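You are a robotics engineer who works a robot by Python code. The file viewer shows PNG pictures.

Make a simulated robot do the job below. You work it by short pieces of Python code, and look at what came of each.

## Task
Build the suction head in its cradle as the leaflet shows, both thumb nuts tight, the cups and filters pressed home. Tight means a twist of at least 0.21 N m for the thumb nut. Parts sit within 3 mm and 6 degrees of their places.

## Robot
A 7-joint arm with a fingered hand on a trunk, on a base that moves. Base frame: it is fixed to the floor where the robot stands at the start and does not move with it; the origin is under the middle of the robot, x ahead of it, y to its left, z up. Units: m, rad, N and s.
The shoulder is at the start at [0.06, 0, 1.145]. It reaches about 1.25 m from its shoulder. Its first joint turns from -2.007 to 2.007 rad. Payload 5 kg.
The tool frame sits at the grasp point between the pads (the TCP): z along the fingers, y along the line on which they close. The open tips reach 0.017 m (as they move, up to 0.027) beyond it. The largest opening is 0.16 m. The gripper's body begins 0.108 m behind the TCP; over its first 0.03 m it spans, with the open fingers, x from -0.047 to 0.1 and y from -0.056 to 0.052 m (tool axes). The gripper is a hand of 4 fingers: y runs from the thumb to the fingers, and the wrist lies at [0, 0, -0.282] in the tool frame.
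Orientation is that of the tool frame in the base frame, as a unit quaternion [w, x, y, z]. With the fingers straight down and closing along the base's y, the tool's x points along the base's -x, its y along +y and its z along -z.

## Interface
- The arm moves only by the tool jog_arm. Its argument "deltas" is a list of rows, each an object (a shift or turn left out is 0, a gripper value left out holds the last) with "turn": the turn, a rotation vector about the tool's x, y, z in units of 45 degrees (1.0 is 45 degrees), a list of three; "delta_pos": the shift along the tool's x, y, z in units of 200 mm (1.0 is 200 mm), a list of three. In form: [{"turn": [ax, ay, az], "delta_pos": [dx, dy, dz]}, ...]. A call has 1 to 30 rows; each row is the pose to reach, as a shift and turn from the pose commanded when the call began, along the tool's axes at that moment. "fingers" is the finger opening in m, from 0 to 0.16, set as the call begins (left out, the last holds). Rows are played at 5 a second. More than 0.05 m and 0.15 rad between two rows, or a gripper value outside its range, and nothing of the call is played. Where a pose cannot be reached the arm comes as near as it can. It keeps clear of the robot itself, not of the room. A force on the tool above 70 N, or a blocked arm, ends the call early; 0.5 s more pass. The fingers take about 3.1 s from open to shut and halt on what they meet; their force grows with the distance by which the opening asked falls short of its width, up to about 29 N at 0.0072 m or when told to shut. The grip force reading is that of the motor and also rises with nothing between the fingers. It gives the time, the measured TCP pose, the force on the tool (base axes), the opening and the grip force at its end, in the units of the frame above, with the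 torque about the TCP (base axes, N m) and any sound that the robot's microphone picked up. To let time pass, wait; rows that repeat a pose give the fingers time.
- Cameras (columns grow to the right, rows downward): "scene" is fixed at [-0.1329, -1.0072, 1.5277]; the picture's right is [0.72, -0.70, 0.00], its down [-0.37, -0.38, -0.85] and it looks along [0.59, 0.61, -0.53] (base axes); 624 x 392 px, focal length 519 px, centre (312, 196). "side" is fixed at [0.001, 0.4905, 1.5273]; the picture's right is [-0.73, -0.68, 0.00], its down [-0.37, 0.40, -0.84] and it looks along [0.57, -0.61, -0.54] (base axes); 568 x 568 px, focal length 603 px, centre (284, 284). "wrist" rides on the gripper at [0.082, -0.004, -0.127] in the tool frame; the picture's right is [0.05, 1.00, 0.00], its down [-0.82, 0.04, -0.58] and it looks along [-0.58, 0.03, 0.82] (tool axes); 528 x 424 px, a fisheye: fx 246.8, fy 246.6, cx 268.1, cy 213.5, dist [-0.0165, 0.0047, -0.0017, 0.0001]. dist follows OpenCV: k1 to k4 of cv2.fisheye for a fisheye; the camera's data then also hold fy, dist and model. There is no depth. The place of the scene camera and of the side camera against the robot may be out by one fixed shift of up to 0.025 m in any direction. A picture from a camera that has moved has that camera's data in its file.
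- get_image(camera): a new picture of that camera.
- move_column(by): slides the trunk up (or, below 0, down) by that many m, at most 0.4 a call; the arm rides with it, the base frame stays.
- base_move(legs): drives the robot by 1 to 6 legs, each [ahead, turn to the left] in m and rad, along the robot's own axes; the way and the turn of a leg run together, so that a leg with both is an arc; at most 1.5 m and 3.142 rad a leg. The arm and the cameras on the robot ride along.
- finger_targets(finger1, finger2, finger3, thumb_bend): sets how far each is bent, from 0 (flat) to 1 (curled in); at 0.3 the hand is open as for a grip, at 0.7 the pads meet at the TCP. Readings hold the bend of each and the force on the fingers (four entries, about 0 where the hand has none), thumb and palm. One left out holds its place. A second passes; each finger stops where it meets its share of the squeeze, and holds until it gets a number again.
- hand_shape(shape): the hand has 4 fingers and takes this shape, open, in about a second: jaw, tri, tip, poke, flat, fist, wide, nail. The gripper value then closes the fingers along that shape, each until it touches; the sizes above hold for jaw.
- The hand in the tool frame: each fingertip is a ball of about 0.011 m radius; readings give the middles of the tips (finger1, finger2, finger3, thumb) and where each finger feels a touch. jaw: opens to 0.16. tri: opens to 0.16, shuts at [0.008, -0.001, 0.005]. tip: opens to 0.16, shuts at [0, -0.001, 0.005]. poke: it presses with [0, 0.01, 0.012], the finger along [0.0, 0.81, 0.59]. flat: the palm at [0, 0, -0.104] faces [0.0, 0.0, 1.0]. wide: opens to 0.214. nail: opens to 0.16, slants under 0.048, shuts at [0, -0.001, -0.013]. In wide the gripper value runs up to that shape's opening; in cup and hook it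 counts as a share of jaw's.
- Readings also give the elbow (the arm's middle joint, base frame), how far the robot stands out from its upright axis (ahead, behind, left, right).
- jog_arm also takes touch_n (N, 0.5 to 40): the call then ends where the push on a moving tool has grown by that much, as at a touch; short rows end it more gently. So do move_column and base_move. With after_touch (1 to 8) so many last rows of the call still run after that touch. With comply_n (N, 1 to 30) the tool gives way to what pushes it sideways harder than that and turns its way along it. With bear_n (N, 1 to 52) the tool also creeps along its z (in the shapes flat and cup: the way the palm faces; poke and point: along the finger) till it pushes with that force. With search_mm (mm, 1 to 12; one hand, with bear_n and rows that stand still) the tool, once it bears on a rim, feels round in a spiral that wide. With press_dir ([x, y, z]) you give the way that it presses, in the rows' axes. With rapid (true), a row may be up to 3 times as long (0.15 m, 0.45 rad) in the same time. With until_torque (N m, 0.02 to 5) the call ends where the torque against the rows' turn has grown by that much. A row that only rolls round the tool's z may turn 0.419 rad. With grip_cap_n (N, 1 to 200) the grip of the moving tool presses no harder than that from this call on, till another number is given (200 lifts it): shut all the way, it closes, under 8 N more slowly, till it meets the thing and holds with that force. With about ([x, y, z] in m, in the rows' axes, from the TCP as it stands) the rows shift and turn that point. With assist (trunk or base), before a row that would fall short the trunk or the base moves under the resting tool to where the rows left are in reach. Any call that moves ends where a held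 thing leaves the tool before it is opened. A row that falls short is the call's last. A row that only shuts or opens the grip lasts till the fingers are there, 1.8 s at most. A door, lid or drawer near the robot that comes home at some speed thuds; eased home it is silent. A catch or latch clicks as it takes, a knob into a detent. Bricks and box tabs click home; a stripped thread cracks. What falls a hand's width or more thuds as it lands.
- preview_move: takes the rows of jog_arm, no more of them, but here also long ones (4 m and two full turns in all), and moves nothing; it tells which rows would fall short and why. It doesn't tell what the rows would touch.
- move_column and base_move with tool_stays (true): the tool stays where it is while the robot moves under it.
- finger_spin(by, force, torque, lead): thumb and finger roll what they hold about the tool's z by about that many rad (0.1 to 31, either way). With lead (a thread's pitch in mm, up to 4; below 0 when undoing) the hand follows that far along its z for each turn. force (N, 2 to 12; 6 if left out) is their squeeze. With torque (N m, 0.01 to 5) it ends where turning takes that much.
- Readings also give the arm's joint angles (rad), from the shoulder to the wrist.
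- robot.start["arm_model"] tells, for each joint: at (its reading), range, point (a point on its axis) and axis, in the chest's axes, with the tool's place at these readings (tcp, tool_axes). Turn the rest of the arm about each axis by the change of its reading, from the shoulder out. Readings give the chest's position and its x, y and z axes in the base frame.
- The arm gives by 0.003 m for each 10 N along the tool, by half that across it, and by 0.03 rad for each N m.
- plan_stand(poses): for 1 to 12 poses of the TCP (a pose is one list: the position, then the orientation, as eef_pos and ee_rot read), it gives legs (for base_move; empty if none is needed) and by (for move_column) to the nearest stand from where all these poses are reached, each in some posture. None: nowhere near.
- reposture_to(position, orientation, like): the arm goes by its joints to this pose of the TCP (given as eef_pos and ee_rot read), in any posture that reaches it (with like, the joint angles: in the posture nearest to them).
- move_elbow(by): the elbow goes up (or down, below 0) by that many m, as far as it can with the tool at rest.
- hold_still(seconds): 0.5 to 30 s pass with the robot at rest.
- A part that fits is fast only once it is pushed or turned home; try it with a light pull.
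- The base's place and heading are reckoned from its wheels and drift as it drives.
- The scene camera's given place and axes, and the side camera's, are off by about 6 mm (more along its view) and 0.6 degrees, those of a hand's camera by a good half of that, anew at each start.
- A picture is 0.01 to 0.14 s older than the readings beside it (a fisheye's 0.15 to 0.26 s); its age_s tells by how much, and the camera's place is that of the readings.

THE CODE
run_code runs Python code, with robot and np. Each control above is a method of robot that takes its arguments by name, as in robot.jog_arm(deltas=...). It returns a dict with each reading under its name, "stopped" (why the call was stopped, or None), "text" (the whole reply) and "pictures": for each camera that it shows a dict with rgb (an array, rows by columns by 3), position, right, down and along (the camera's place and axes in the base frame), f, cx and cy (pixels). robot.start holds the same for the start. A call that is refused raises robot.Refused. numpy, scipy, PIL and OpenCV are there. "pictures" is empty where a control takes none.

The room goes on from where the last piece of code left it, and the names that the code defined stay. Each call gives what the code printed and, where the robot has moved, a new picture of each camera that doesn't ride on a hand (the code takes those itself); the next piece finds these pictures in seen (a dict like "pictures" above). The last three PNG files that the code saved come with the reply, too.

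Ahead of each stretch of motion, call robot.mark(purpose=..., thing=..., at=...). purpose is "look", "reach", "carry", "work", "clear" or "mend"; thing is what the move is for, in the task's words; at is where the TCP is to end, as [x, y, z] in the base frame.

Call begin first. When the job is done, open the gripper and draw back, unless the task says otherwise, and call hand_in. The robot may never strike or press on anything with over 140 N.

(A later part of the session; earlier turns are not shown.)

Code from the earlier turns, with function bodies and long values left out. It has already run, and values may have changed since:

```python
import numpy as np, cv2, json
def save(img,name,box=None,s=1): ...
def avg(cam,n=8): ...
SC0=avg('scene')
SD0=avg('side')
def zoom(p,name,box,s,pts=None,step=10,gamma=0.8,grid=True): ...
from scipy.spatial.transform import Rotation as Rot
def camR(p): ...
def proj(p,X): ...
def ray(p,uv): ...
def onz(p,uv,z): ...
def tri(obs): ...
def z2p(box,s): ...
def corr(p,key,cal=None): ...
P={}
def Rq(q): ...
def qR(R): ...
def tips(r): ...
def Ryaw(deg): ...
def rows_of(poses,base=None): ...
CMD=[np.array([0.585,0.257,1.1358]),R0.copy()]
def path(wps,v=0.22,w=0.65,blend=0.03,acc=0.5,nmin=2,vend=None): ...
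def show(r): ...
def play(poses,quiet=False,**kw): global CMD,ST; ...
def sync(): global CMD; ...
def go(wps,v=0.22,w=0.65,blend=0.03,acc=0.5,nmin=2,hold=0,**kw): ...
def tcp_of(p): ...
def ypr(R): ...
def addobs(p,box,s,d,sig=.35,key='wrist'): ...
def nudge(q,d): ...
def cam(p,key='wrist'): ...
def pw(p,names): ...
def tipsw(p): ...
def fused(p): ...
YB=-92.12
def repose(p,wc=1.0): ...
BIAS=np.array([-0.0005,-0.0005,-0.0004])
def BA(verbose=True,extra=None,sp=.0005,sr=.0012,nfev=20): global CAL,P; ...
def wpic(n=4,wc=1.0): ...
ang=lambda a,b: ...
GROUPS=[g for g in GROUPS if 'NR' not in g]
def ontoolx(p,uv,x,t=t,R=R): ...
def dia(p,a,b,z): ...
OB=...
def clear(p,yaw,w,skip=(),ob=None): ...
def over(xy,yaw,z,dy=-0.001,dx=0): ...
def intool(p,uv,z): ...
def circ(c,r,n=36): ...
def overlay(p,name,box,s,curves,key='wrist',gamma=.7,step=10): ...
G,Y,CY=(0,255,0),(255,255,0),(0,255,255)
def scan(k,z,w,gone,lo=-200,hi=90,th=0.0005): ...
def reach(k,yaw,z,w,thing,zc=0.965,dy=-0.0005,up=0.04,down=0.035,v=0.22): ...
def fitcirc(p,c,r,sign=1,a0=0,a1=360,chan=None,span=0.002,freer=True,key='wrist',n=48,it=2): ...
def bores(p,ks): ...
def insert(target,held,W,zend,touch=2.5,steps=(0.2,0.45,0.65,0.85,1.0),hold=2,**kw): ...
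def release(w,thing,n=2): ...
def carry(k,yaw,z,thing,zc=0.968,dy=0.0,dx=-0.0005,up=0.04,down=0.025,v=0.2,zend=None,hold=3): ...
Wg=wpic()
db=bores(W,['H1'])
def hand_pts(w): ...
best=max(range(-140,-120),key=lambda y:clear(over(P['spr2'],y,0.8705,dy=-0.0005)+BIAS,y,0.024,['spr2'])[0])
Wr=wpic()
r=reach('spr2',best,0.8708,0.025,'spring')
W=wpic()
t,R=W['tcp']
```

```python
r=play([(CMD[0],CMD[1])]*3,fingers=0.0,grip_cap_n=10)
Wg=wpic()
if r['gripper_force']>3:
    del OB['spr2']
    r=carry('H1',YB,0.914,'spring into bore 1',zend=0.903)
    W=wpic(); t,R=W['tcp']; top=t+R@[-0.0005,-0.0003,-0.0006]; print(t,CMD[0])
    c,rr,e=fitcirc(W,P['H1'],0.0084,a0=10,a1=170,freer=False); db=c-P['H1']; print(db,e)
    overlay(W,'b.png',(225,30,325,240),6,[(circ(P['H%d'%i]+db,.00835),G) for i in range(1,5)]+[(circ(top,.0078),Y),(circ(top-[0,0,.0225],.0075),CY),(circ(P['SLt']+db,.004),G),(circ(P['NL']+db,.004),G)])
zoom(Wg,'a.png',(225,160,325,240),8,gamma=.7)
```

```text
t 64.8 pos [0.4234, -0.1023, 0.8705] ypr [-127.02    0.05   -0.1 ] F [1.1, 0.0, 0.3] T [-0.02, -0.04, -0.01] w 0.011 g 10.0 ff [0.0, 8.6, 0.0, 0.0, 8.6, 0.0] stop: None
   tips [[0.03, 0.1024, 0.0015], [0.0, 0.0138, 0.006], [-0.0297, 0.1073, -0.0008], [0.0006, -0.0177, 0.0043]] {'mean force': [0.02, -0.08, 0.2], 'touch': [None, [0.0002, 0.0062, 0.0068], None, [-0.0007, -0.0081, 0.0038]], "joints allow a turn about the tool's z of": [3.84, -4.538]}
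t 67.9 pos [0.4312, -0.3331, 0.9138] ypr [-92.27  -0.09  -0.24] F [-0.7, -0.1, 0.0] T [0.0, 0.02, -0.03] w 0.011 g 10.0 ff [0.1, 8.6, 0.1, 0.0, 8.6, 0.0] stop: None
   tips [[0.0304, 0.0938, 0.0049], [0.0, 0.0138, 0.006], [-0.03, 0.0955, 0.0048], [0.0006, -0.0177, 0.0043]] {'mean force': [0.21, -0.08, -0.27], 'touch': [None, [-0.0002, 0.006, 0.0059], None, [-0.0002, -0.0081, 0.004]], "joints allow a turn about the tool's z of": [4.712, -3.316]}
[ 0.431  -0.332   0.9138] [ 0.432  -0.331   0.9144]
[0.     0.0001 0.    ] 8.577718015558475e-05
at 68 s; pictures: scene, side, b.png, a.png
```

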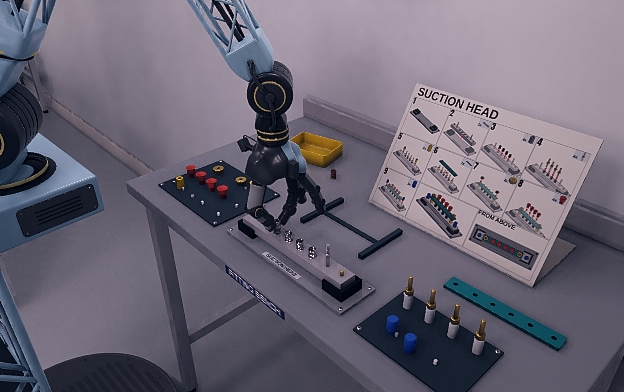

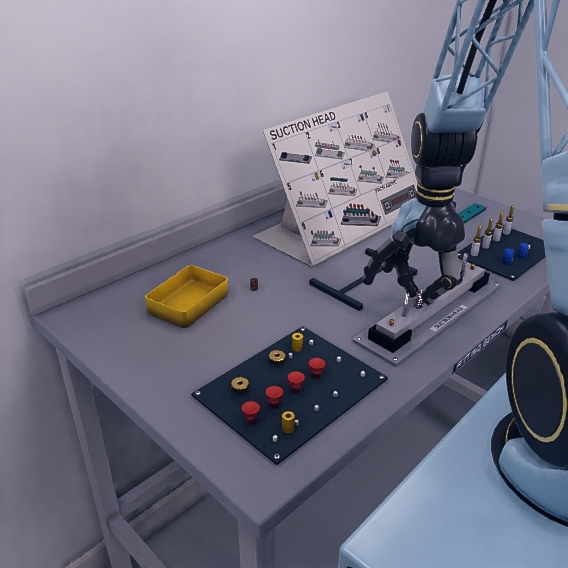

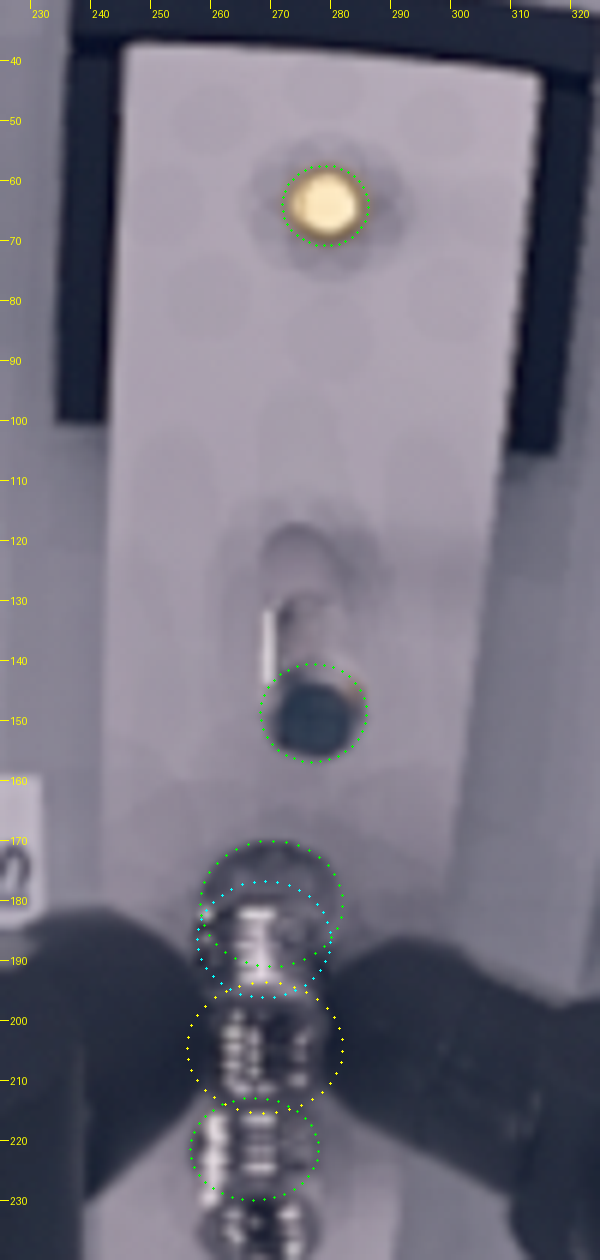

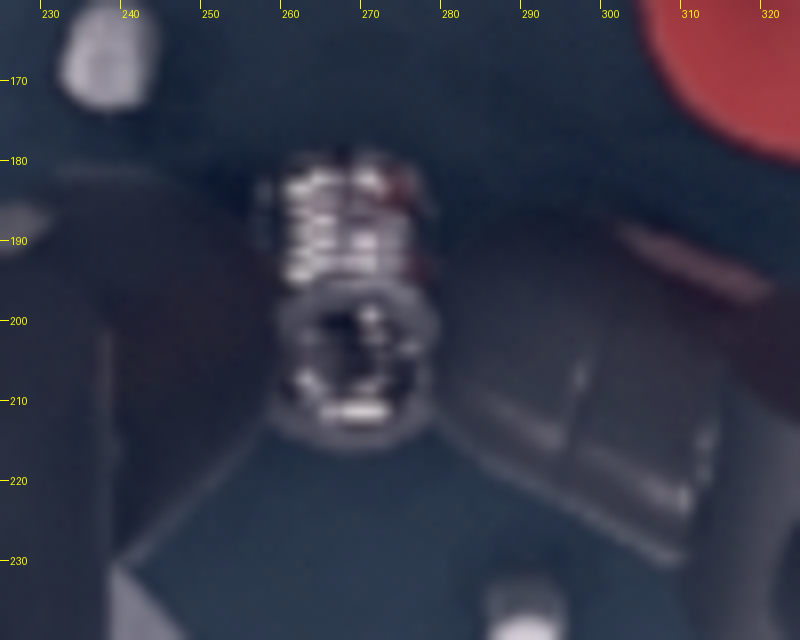

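```python
r=insert(P['H1']+db+[0,-0.0005,0],[-0.001,-0.0009,0],W,0.9025,touch=3)
W=wpic(); t,R=W['tcp']; print(t)
overlay(W,'a.png',(225,140,325,240),8,[(circ(P['H%d'%i],.00835),G) for i in range(1,5)])
```

```text
corr mm [1.47 0.55] dz 0.0113
t 69.5 pos [0.4321, -0.3302, 0.9021] ypr [-92.27  -0.09  -0.24] F [0.3, 0.6, -0.4] T [0.01, -0.02, 0.01] w 0.011 g 10.2 ff [0.0, 8.6, 0.1, 0.1, 8.5, 0.0] stop: None
   tips [[0.0304, 0.0938, 0.0049], [0.0, 0.0138, 0.006], [-0.03, 0.0955, 0.0048], [0.0006, -0.0177, 0.0043]] {'mean force': [-0.08, -0.73, -0.1], 'touch': [None, [-0.0001, 0.0057, 0.0061], None, [-0.0002, -0.0081, 0.0043]], "joints allow a turn about the tool's z of": [4.712, -3.316]}
[ 0.4323 -0.3302  0.9023]
at 70 s; pictures: scene, side, a.png
```

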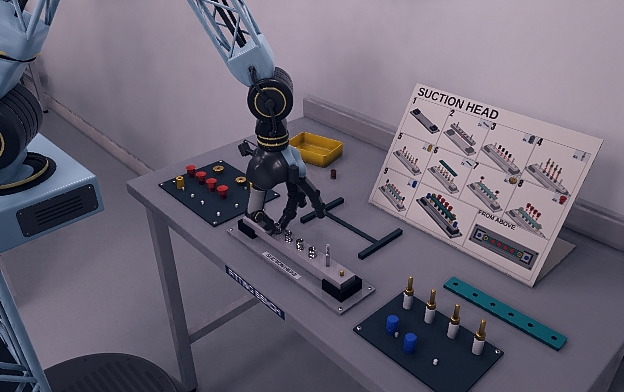

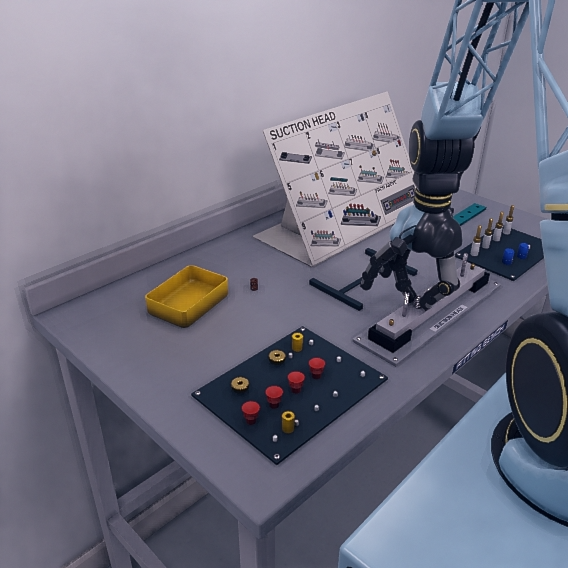

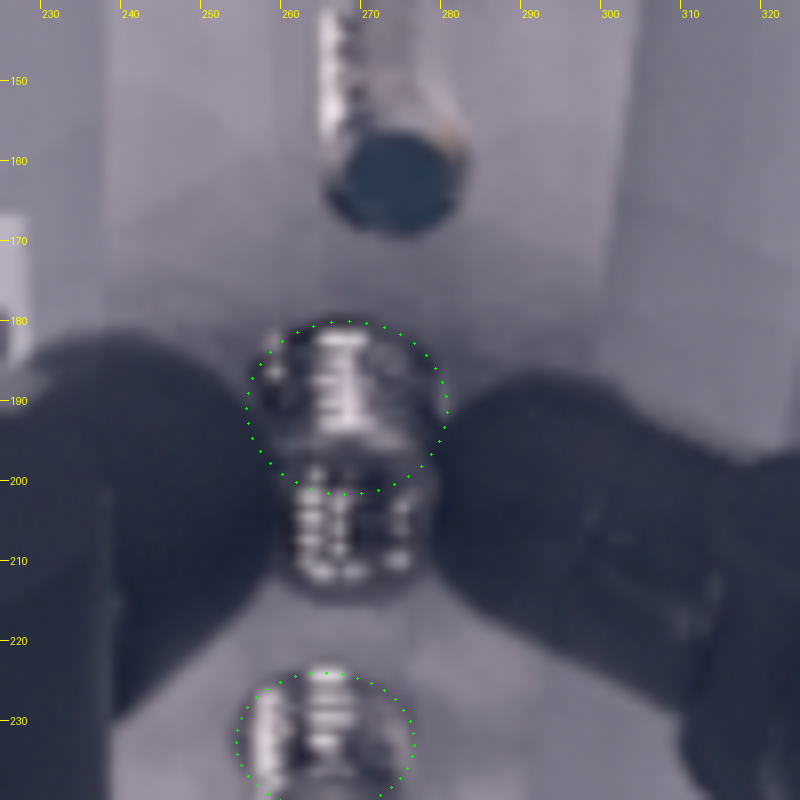

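```python
release(0.028,'spring')
Wr=wpic(); zoom(Wr,'c.png',(225,160,325,310),5,gamma=.7)
print([P['pl%d'%i] for i in range(1,5)])
g=over(P['pl1'],YB,0.945,dy=-0.0005); p=CMD[0].copy()
robot.mark(purpose='reach',thing='plunger',at=[g[0],g[1],0.889])
r=go([(p+[0,0,0.055],Ryaw(YB)),((p[0]+0.006,p[1]-0.04,0.968),Ryaw(YB)),((g[0]-0.005,g[1]+0.05,0.968),Ryaw(YB)),(g+[0,0,0.015],Ryaw(YB)),(g,Ryaw(YB))],blend=0.025,acc=0.35,hold=3)
W=wpic(); WPL=W
zoom(W,'a.png',(130,0,450,330),3.5,pts=pw(W,list(P)),step=20,gamma=.7)
SC=avg('scene',4); SD=avg('side',4)
zoom(SD,'b.png',(385,265,485,335),10,gamma=.7)
```

```text
[array([ 0.4754, -0.6363,  0.9186]), array([ 0.4743, -0.6837,  0.9186]), array([ 0.4723, -0.7315,  0.9186]), array([ 0.4703, -0.7792,  0.9186])]
t 74.3 pos [0.4744, -0.6367, 0.9461] ypr [-92.27  -0.09  -0.24] F [0.4, -0.1, -0.1] T [0.02, -0.01, 0.01] w 0.0273 g 0.1 ff [0.1, 0.0, 0.1, 0.0, 0.0, 0.0] stop: None
   tips [[0.0305, 0.1253, -0.0157], [-0.0007, 0.0246, 0.0066], [-0.0296, 0.1256, -0.015], [0.0001, -0.0269, 0.0043]] {'mean force': [-0.02, -0.01, -0.1], "joints allow a turn about the tool's z of": [4.712, -2.618]}
at 74 s; pictures: scene, side, c.png, a.png, b.png
```

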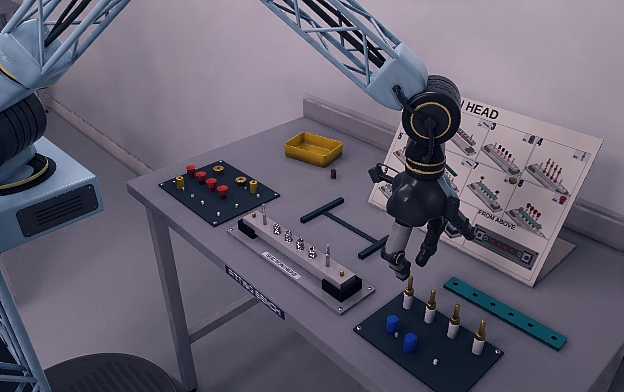

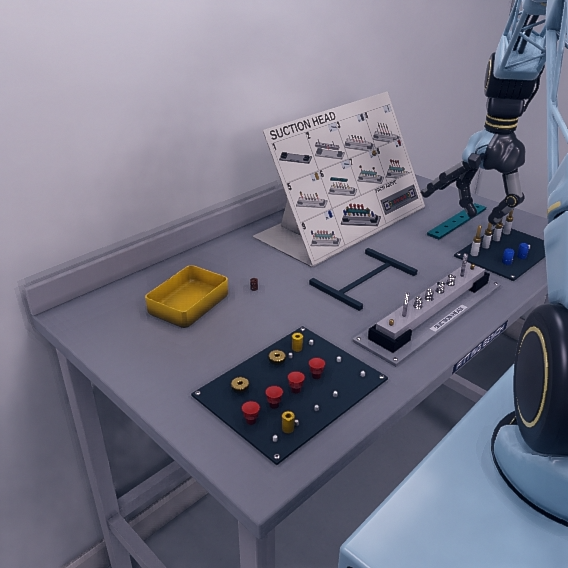

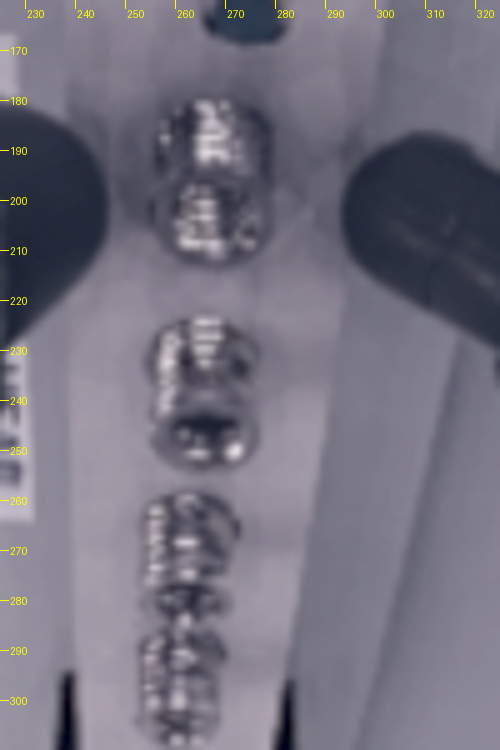

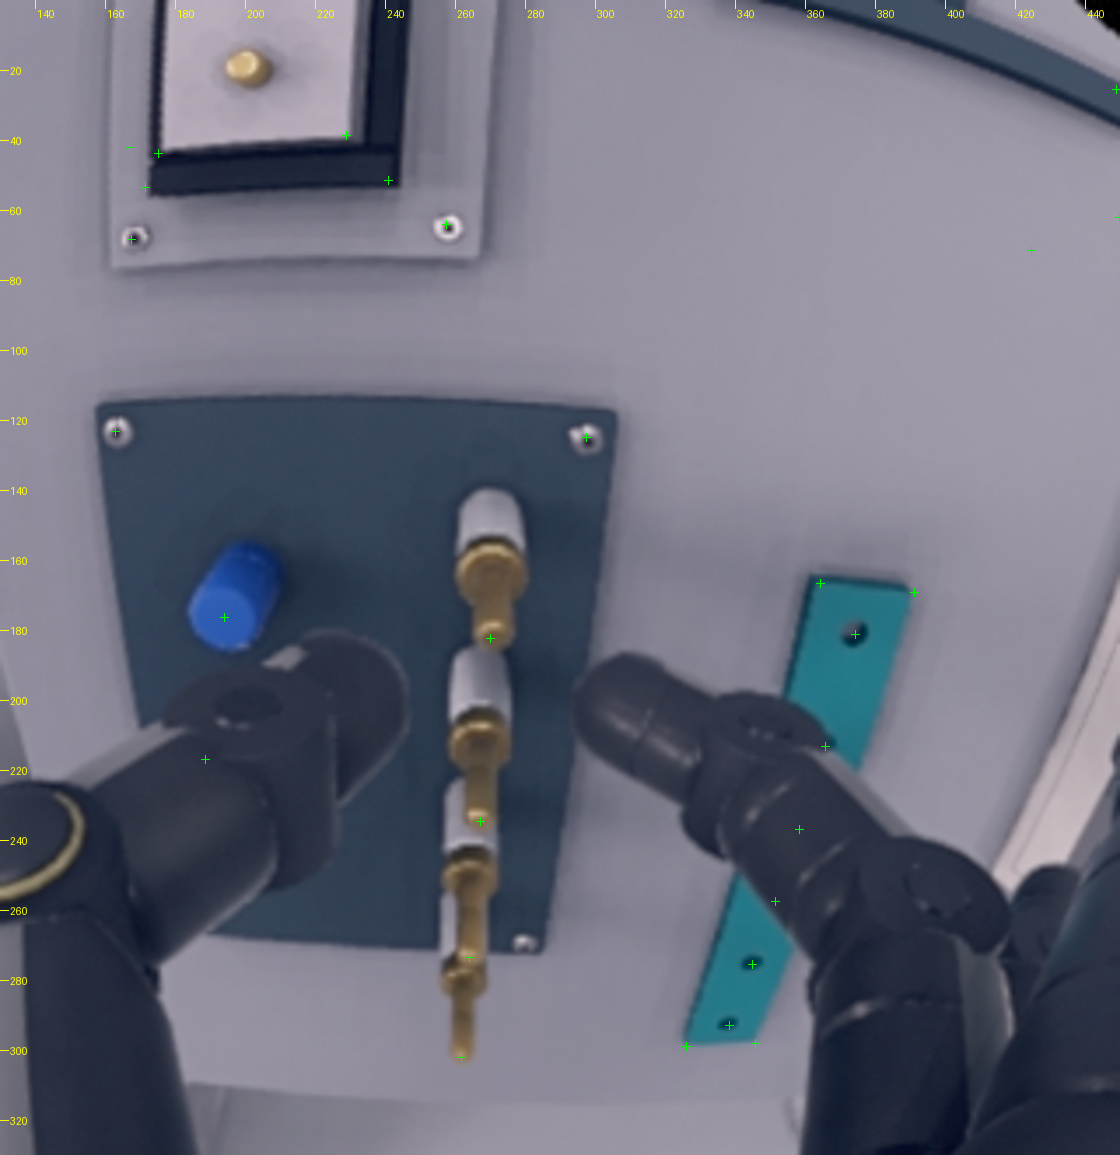

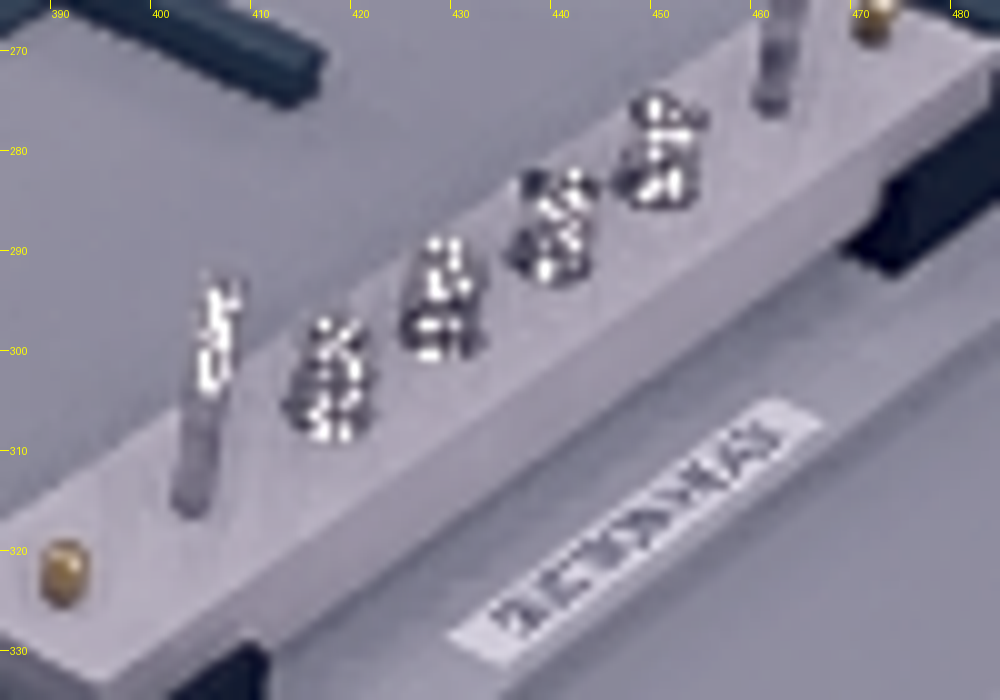

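```python
addobs(WPL,(130,0),3.5,dict(NR=(245,66,.5),cs_RF=(135,238),cs_RB=(448,227),rs_LF=(118,432),rs_LB=(587,439),fi1=(222,618,.5),ph1=(854,633),ph5=(751,963),ph6=(728,1024),pl1=(494,635,.6),pl2=(480,819,.6),pl4=(463,1053,.6),MRF=(162,150,.6),MRB=(350,137,.6)))
addobs(SC0,(225,170),8,dict(NR=(935,815,.6)),key='scene'); addobs(SD0,(385,265),10,dict(NR=(878,0,1.)),key='side')
GROUPS.append(['NL','NR'])
s=BA(nfev=25)
for k in ['H1','H4','NL','NR','pl1','pl2','pl3','pl4','fi1','fi2','ph1','ph2','ph3','ph4','ph5','ph6']: print(k,P[k])
cur=[]
for k in('pl1','pl2','pl3','pl4'):
    c=P[k]
    cur+=[(circ([c[0],c[1],0.8865],.008,24),G),(circ([c[0],c[1],0.8795],.008,24),CY),(circ([c[0],c[1],0.8475],.008,24),Y),(circ(c,.0037,12),G)]
overlay(SC0,'a.png',(395,268,495,360),11,cur,key='scene')
overlay(SD0,'b.png',(460,198,525,262),14,cur,key='side')
overlay(WPL,'c.png',(240,130,300,310),7,cur)
```

```text
{'scene': array([ 0.0015,  0.0005, -0.0035,  0.0091,  0.0064,  0.011 ]), 'side': array([-0.0008,  0.0021, -0.0032,  0.0008, -0.0012, -0.0071]), 'wrist': array([-0.0029,  0.001 ,  0.003 ,  0.005 ,  0.0077, -0.004 ]), 'shift': array([-0.0045,  0.0003, -0.0113])} rms 0.4289652141108904
[[-0.1 -0.  -0.  -0.1  0.1 -0.3]
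 [-0.5 -0.6 -0.8  1.  -0.5 -1.4]
 [-2.2  4.2  1.1  3.7 -0.2  0.9]
 [ 0.3 -0.2 -0.2  0.  -0.2  0. ]
 [-0.2  0.  -0.7  1.4  0.2 -0.3]
 [ 0.   0.1  1.  -1.4 -0.1  0.6]
 [ 0.  -0.4 -0.3 -0.1 -0.   0. ]
 [-0.1  0.   0.5 -0.1  0.   0.4]]
  res wrist f2_0 [0.4531 3.5963]
  res wrist f2_1 [-0.4156  1.4347]
  res wrist f2_2 [0.1995 1.3498]
H1 [ 0.4316 -0.332   0.8842]
H4 [ 0.4274 -0.4398  0.8842]
NL [ 0.4346 -0.2522  0.8925]
NR [ 0.4248 -0.5198  0.8924]
pl1 [ 0.4759 -0.6361  0.9183]
pl2 [ 0.4743 -0.6837  0.9184]
pl3 [ 0.4724 -0.7315  0.9184]
pl4 [ 0.4706 -0.779   0.9184]
fi1 [ 0.4074 -0.6523  0.8781]
fi2 [ 0.3955 -0.6976  0.878 ]
ph1 [ 0.5884 -0.6662  0.8501]
ph2 [ 0.5883 -0.7082  0.8501]
ph3 [ 0.5876 -0.744   0.8501]
ph4 [ 0.5875 -0.7801  0.8501]
ph5 [ 0.5869 -0.8164  0.8501]
ph6 [ 0.5866 -0.8581  0.8501]
at 74 s; pictures: a.png, b.png, c.png
```

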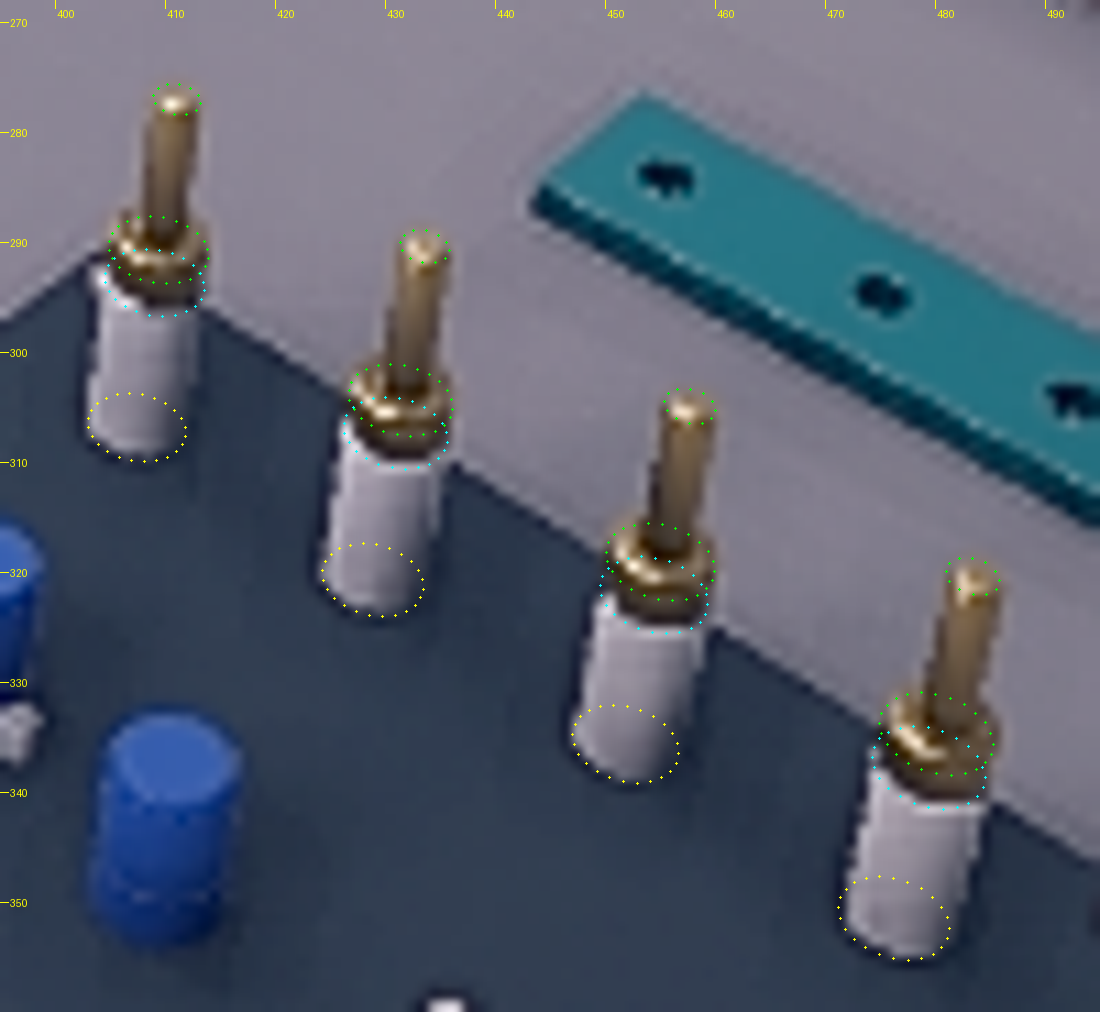

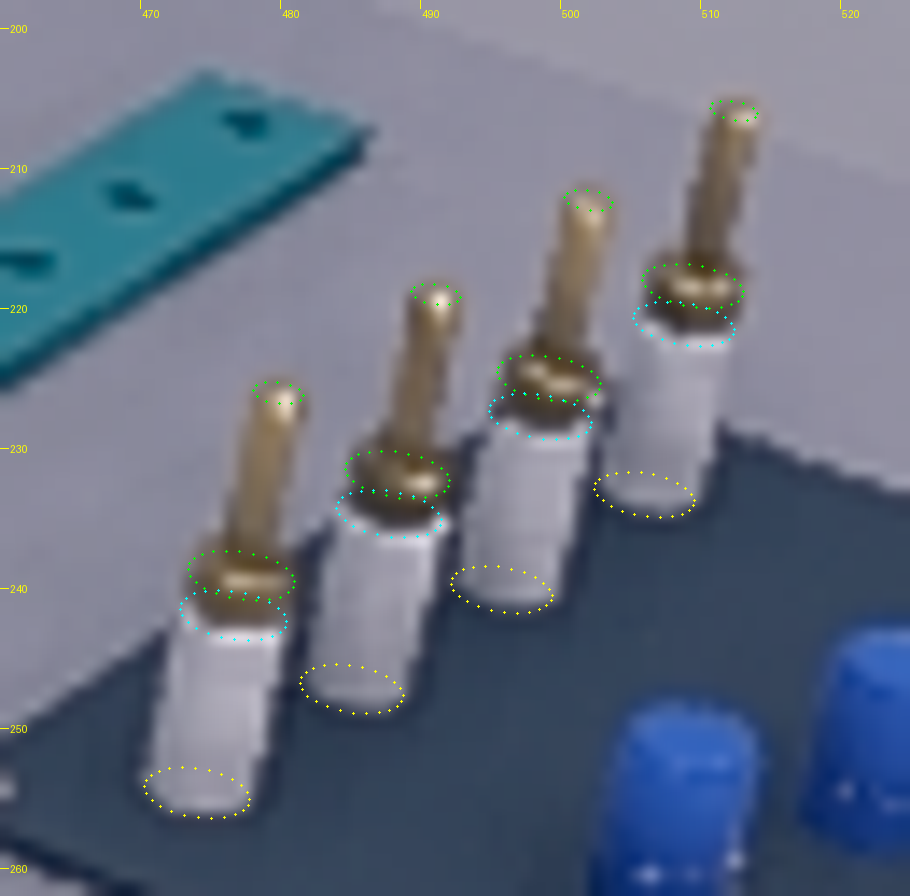

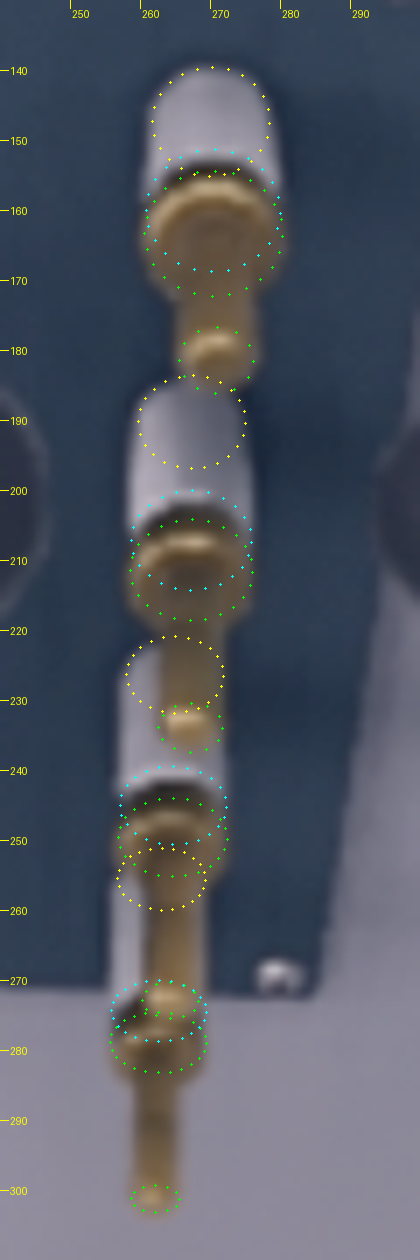

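```python
g=over(P['pl1']+[-0.0002,0,0],YB,0.8893,dy=-0.0005)
robot.mark(purpose='reach',thing='plunger',at=g.tolist())
r=go([(g+[0,0,0.03],Ryaw(YB)),(g,Ryaw(YB))],v=0.1,hold=3)
W=wpic(); t,R=W['tcp']; print('offset in tool',R.T@(np.r_[P['pl1'][:2],0.884]-t))
c=P['pl1']
overlay(W,'a.png',(215,150,325,270),8,[(circ([c[0],c[1],0.8865],.008,24),G),(circ(c,.0037,12),G)])
```

```text
t 75.8 pos [0.4755, -0.6363, 0.8884] ypr [-92.27  -0.09  -0.24] F [0.5, -0.2, 0.5] T [0.02, 0.02, 0.0] w 0.0273 g 0.0 ff [0.0, 0.0, 0.1, 0.0, 0.0, 0.1] stop: None
   tips [[0.0305, 0.1253, -0.0157], [-0.0007, 0.0246, 0.0066], [-0.0296, 0.1256, -0.015], [0.0001, -0.0269, 0.0043]] {'mean force': [-0.04, -0.2, -0.46], "joints allow a turn about the tool's z of": [4.712, -2.618]}
offset in tool [-0.0002  0.0003  0.0051]
at 76 s; pictures: scene, side, a.png
```

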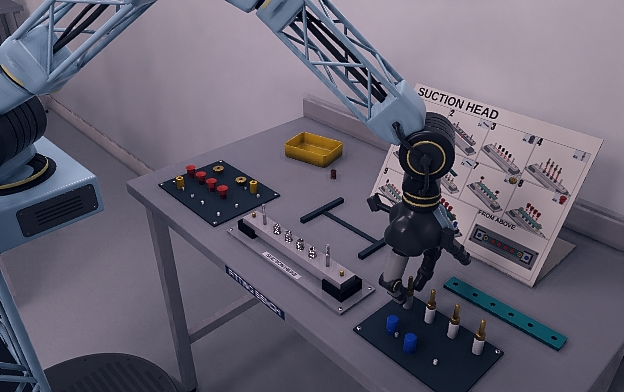

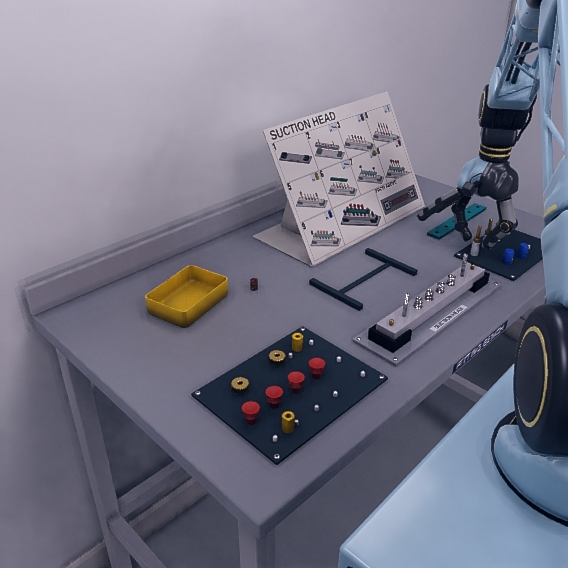

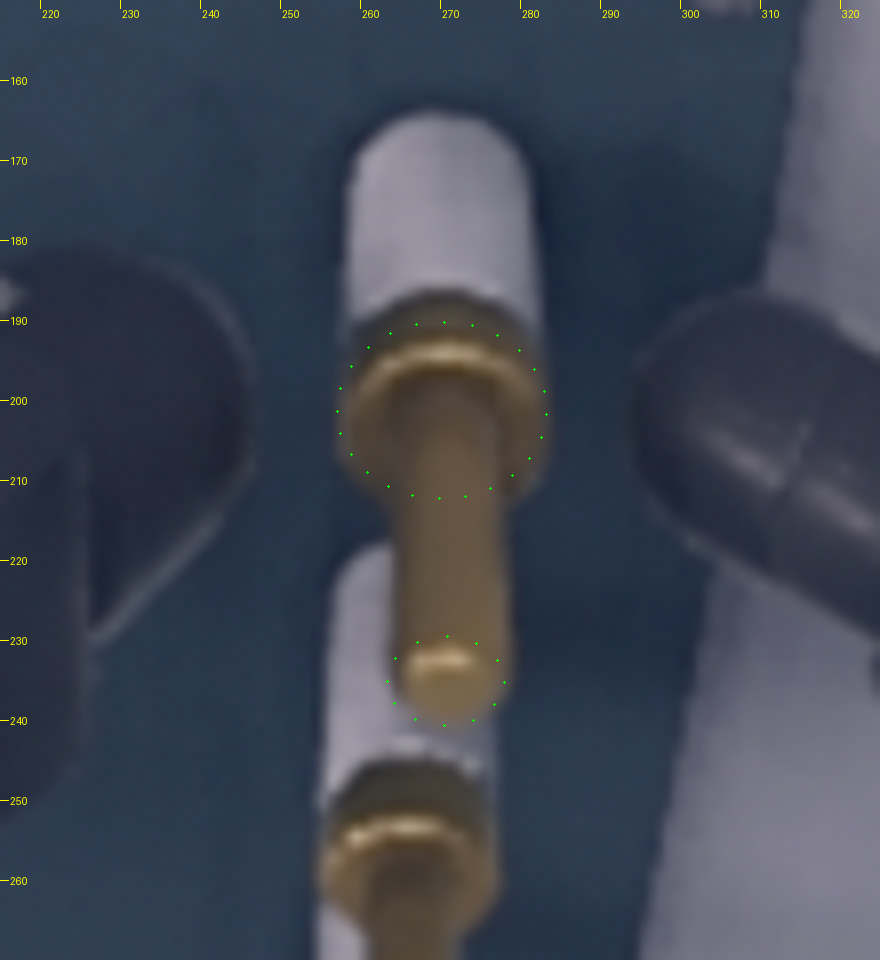

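```python
r=play([(CMD[0],CMD[1])]*3,fingers=0.0,grip_cap_n=10)
Wg=wpic(); zoom(Wg,'a.png',(225,155,315,250),7,gamma=.7)
if r['gripper_force']>3:
    p=CMD[0].copy(); g=over(P['H1'],YB,0.948,dy=-0.0003,dx=-0.0003); Rg=Ryaw(YB)
    robot.mark(purpose='carry',thing='plunger into spring 1',at=[g[0],g[1],0.911])
    r=go([(p+[0,0,0.075],Rg),((p[0]-0.003,p[1]+0.05,0.983),Rg),((g[0]+0.004,g[1]-0.04,0.983),Rg),(g+[0,0,0.025],Rg),(g,Rg)],v=0.2,acc=0.3,blend=0.025,hold=3)
    W=wpic(); t,R=W['tcp']; print(t); SC=avg('scene',4); SD=avg('side',4)
    ax=lambda z,r:circ(t+R@[0,0,z],r,24)
    cur=[(circ(np.r_[P['H1'][:2],0.9012],.0078),G),(circ(P['H1'],.0084),G),(ax(0.0026,.008),Y),(ax(-0.029,.0037),Y),(ax(0.038,.0037),CY),(circ(P['SLt'],.004),G),(circ(P['NL'],.004),G)]
    overlay(W,'a.png',(235,55,305,250),6,cur)
    overlay(SC,'b.png',(255,185,305,245),15,cur,key='scene')
    overlay(SD,'c.png',(395,250,445,315),15,cur,key='side')
```

```text
t 77.8 pos [0.4757, -0.6363, 0.8882] ypr [-92.27  -0.09  -0.24] F [0.2, 0.1, 0.0] T [-0.03, -0.03, 0.02] w 0.0132 g 10.0 ff [0.0, 8.4, 0.0, 0.0, 7.6, 0.0] stop: None
   tips [[0.0305, 0.1022, 0.0021], [0.0001, 0.0141, 0.0055], [-0.0304, 0.1057, -0.0008], [0.0006, -0.0198, 0.0029]] {'mean force': [0.55, -0.02, 0.17], 'touch': [None, [0.001, 0.007, 0.006], None, [0.0006, -0.0089, 0.0025]], "joints allow a turn about the tool's z of": [4.712, -2.618]}
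t 81.3 pos [0.4328, -0.3329, 0.9485] ypr [-92.27  -0.09  -0.24] F [0.5, 0.0, -0.6] T [-0.01, 0.03, -0.01] w 0.0132 g 10.3 ff [0.0, 8.0, 0.0, 0.0, 8.1, 0.0] stop: None
   tips [[0.0299, 0.0944, 0.0048], [0.0001, 0.0141, 0.0055], [-0.0295, 0.0949, 0.0035], [0.0006, -0.0198, 0.0029]] {'mean force': [-0.16, -0.22, -0.08], 'touch': [None, [0.0009, 0.0067, 0.0062], None, [0.0008, -0.0095, 0.0039]], "joints allow a turn about the tool's z of": [4.712, -3.316]}
[ 0.432  -0.3322  0.948 ]
at 81 s; pictures: scene, side, a.png, b.png, c.png
```

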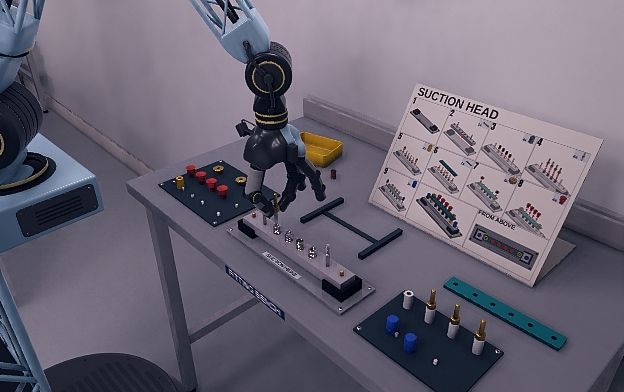

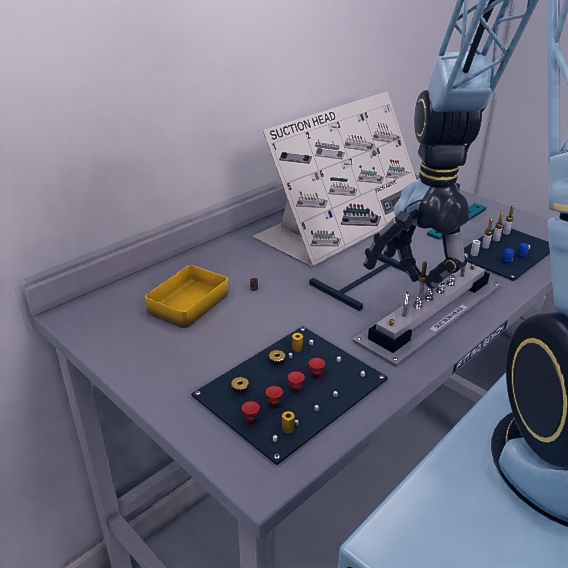

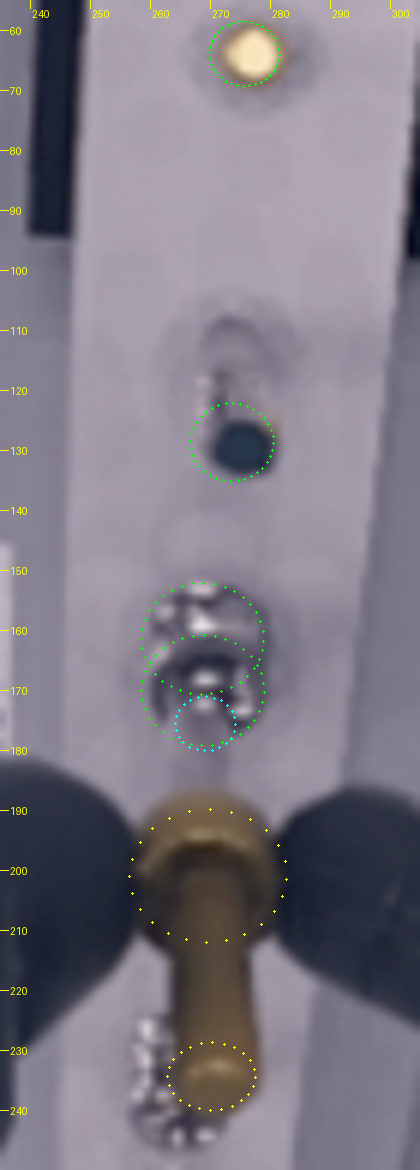

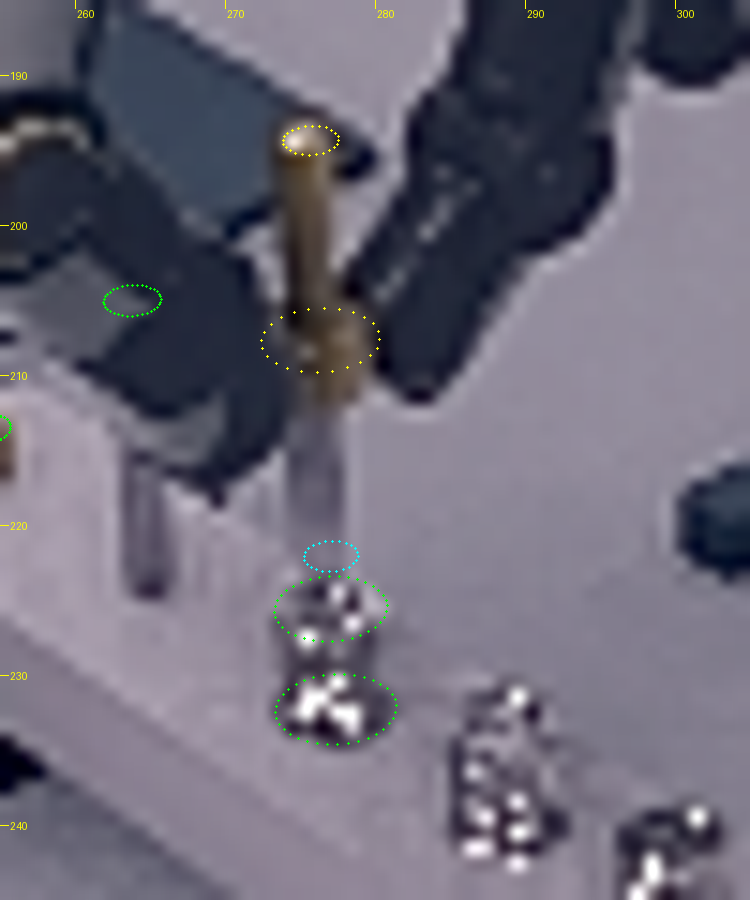

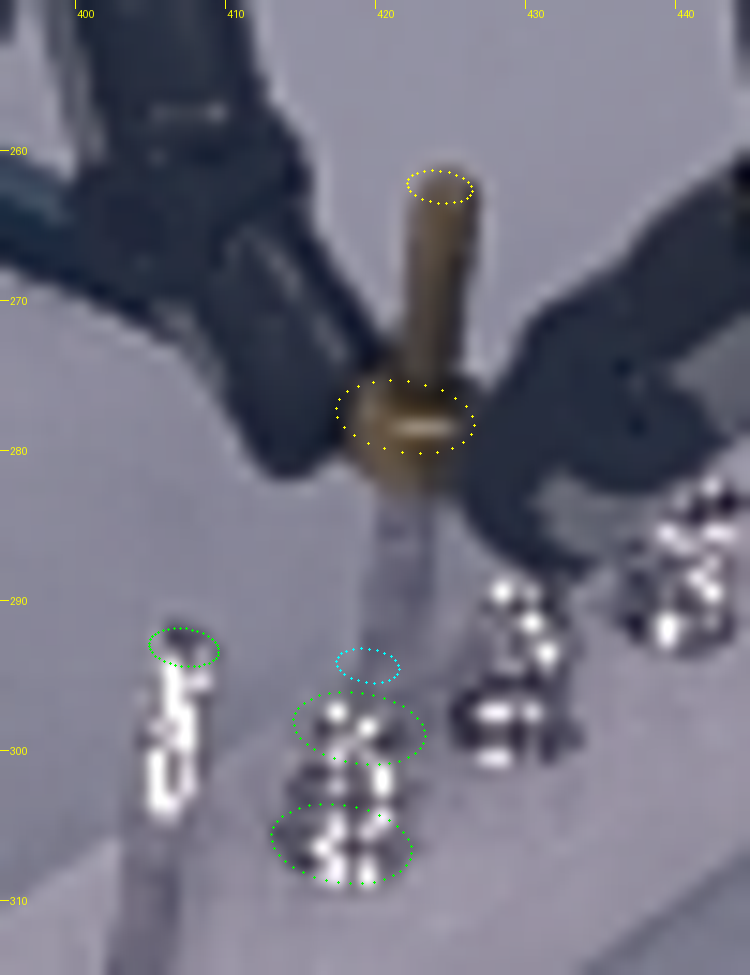

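```python
def insert2(target,top,tip,W,zend,touch=3,step=0.005,hold=2,first=0.002,**kw):
    """top, tip: two points of the held axis in the tool frame"""
    t,R=W['tcp']; a=R@(np.array(top)-np.array(tip)); a/=np.linalg.norm(a)
    dR=Rot.from_rotvec(np.cross(a,[0,0,1])).as_matrix()
    err=(np.array(target)-(t+dR@R@np.array(tip)))[:2]; dz=t[2]-zend
    print('corr mm',np.round(err*1000,2),'tilt deg',np.round(np.degrees(np.cross(a,[0,0,1])),2),'dz',round(dz,4))
    p=CMD[0]+np.r_[err,0]; Rp=dR@CMD[1]; n=max(3,int(np.ceil((dz-first)/step)))
    ps=[(p-[0,0,d],Rp) for d in np.linspace(first,dz,n+1)]
    r=play(ps+[ps[-1]]*hold,touch_n=touch,**kw)
    if r['stopped']: CMD[0]=np.r_[p[:2],r['eef_pos'][2]-BIAS[2]]; CMD[1]=Rp
    return r
r=insert2(P['H1']+[0.0008,-0.0005,0],[-0.0003,0.0003,-0.029],[-0.0001,-0.001,0.038],W,0.911)
W=wpic(); t,R=W['tcp']; print(t); SD=avg('side',4)
overlay(W,'a.png',(225,130,325,260),7,[(circ(P['H1'],.0084),G)])
zoom(SD,'c.png',(395,260,455,325),12,gamma=.7)
```

```text
corr mm [ 0.68 -0.08] tilt deg [-0.11 -1.27  0.  ] dz 0.037
t 83.7 pos [0.4331, -0.3302, 0.9111] ypr [-92.11  -0.39   1.06] F [0.4, -0.4, -0.4] T [-0.02, -0.03, -0.02] w 0.0132 g 9.9 ff [0.0, 8.0, 0.0, 0.0, 8.1, 0.0] stop: None
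   tips [[0.0299, 0.0944, 0.0048], [0.0001, 0.0141, 0.0055], [-0.0295, 0.0949, 0.0035], [0.0006, -0.0198, 0.0029]] {'mean force': [0.25, -0.28, 0.0], 'touch': [None, [0.0005, 0.0071, 0.0053], None, [0.0012, -0.009, 0.0038]], "joints allow a turn about the tool's z of": [4.712, -3.316]}
[ 0.4324 -0.3306  0.9109]
at 84 s; pictures: scene, side, a.png, c.png
```

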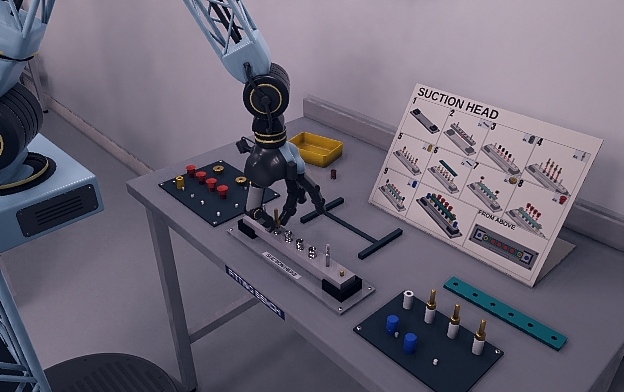

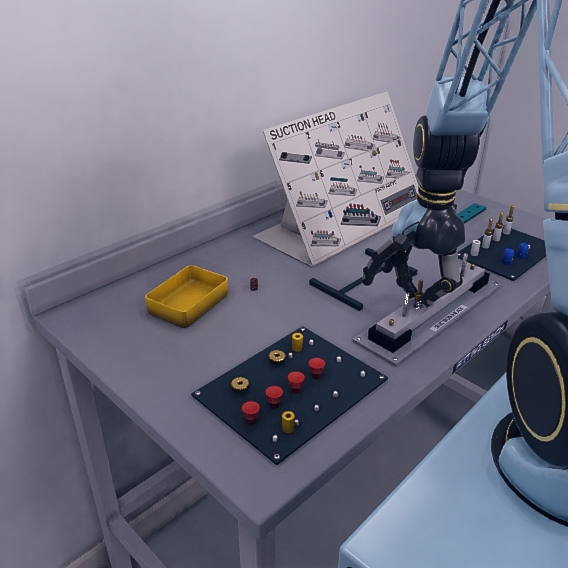

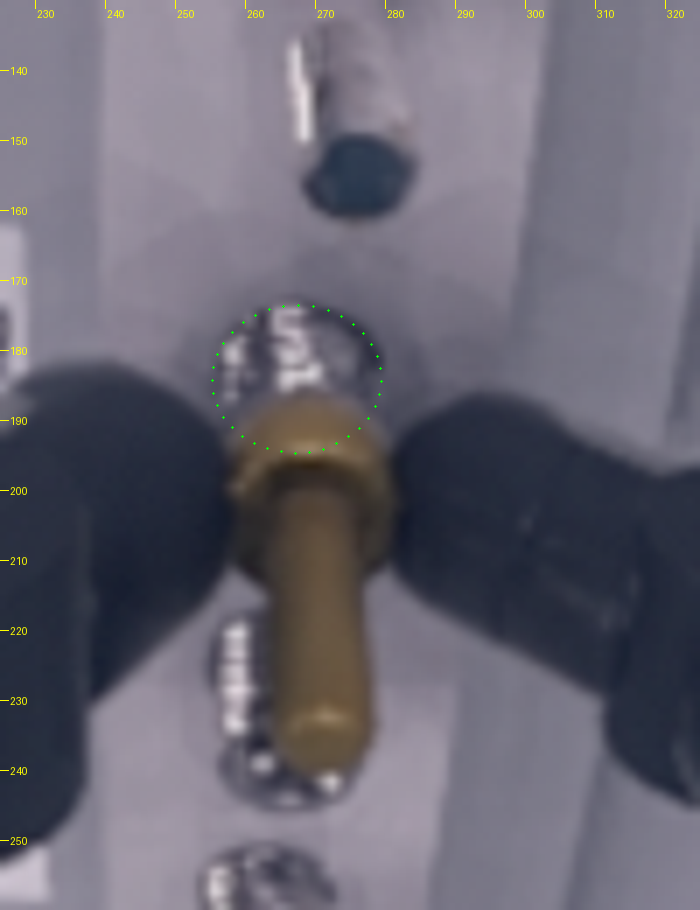

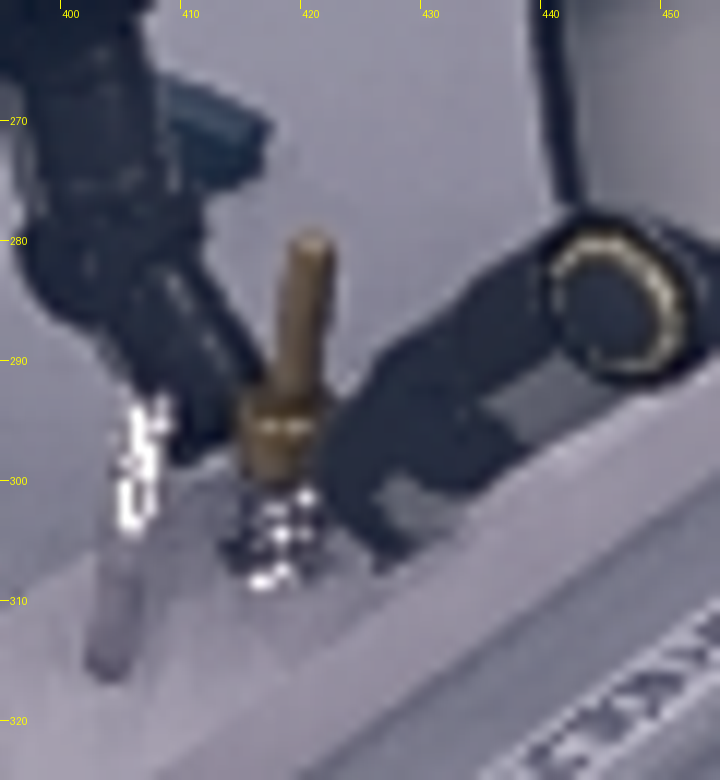

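```python
def reach_pl(k):
    g=over(P[k]+[-0.0002,0,0],YB,0.8893,dy=-0.0005); p=CMD[0].copy(); Rg=Ryaw(YB)
    robot.mark(purpose='reach',thing='plunger',at=g.tolist())
    r=go([(p+[0,0,0.05],Rg),((p[0]+0.004,p[1]-0.04,0.968),Rg),((g[0]-0.004,g[1]+0.05,0.962),Rg),(np.r_[g[:2],0.945],Rg),(g,Rg)],blend=0.025,acc=0.35,hold=2)
    W=wpic(); t,R=W['tcp']; print('offset in tool',R.T@(np.r_[P[k][:2],0.884]-t)); c=P[k]
    overlay(W,'a.png',(215,150,325,270),7,[(circ([c[0],c[1],0.8865],.008,24),G),(circ(c,.0037,12),G)])
    return W
release(0.028,'plunger')
Wr=wpic(); zoom(Wr,'b.png',(225,130,325,260),6,gamma=.7)
W=reach_pl('pl2')
SD=avg('side',4); zoom(SD,'c.png',(395,260,475,325),12,gamma=.7)
```

```text
t 88.8 pos [0.4736, -0.6844, 0.8893] ypr [-92.11  -0.24  -0.08] F [-0.3, 1.0, 0.1] T [0.0, -0.01, -0.01] w 0.0298 g 0.0 ff [0.0, 0.0, 0.0, 0.0, 0.0, 0.0] stop: None
   tips [[0.0302, 0.1238, -0.0146], [-0.0007, 0.0244, 0.0062], [-0.0304, 0.1243, -0.0145], [-0.0001, -0.0271, 0.0035]] {'mean force': [0.06, 0.21, 0.02], "joints allow a turn about the tool's z of": [4.538, -2.618]}
offset in tool [0.0003 0.0003 0.0053]
at 89 s; pictures: scene, side, b.png, a.png, c.png
```

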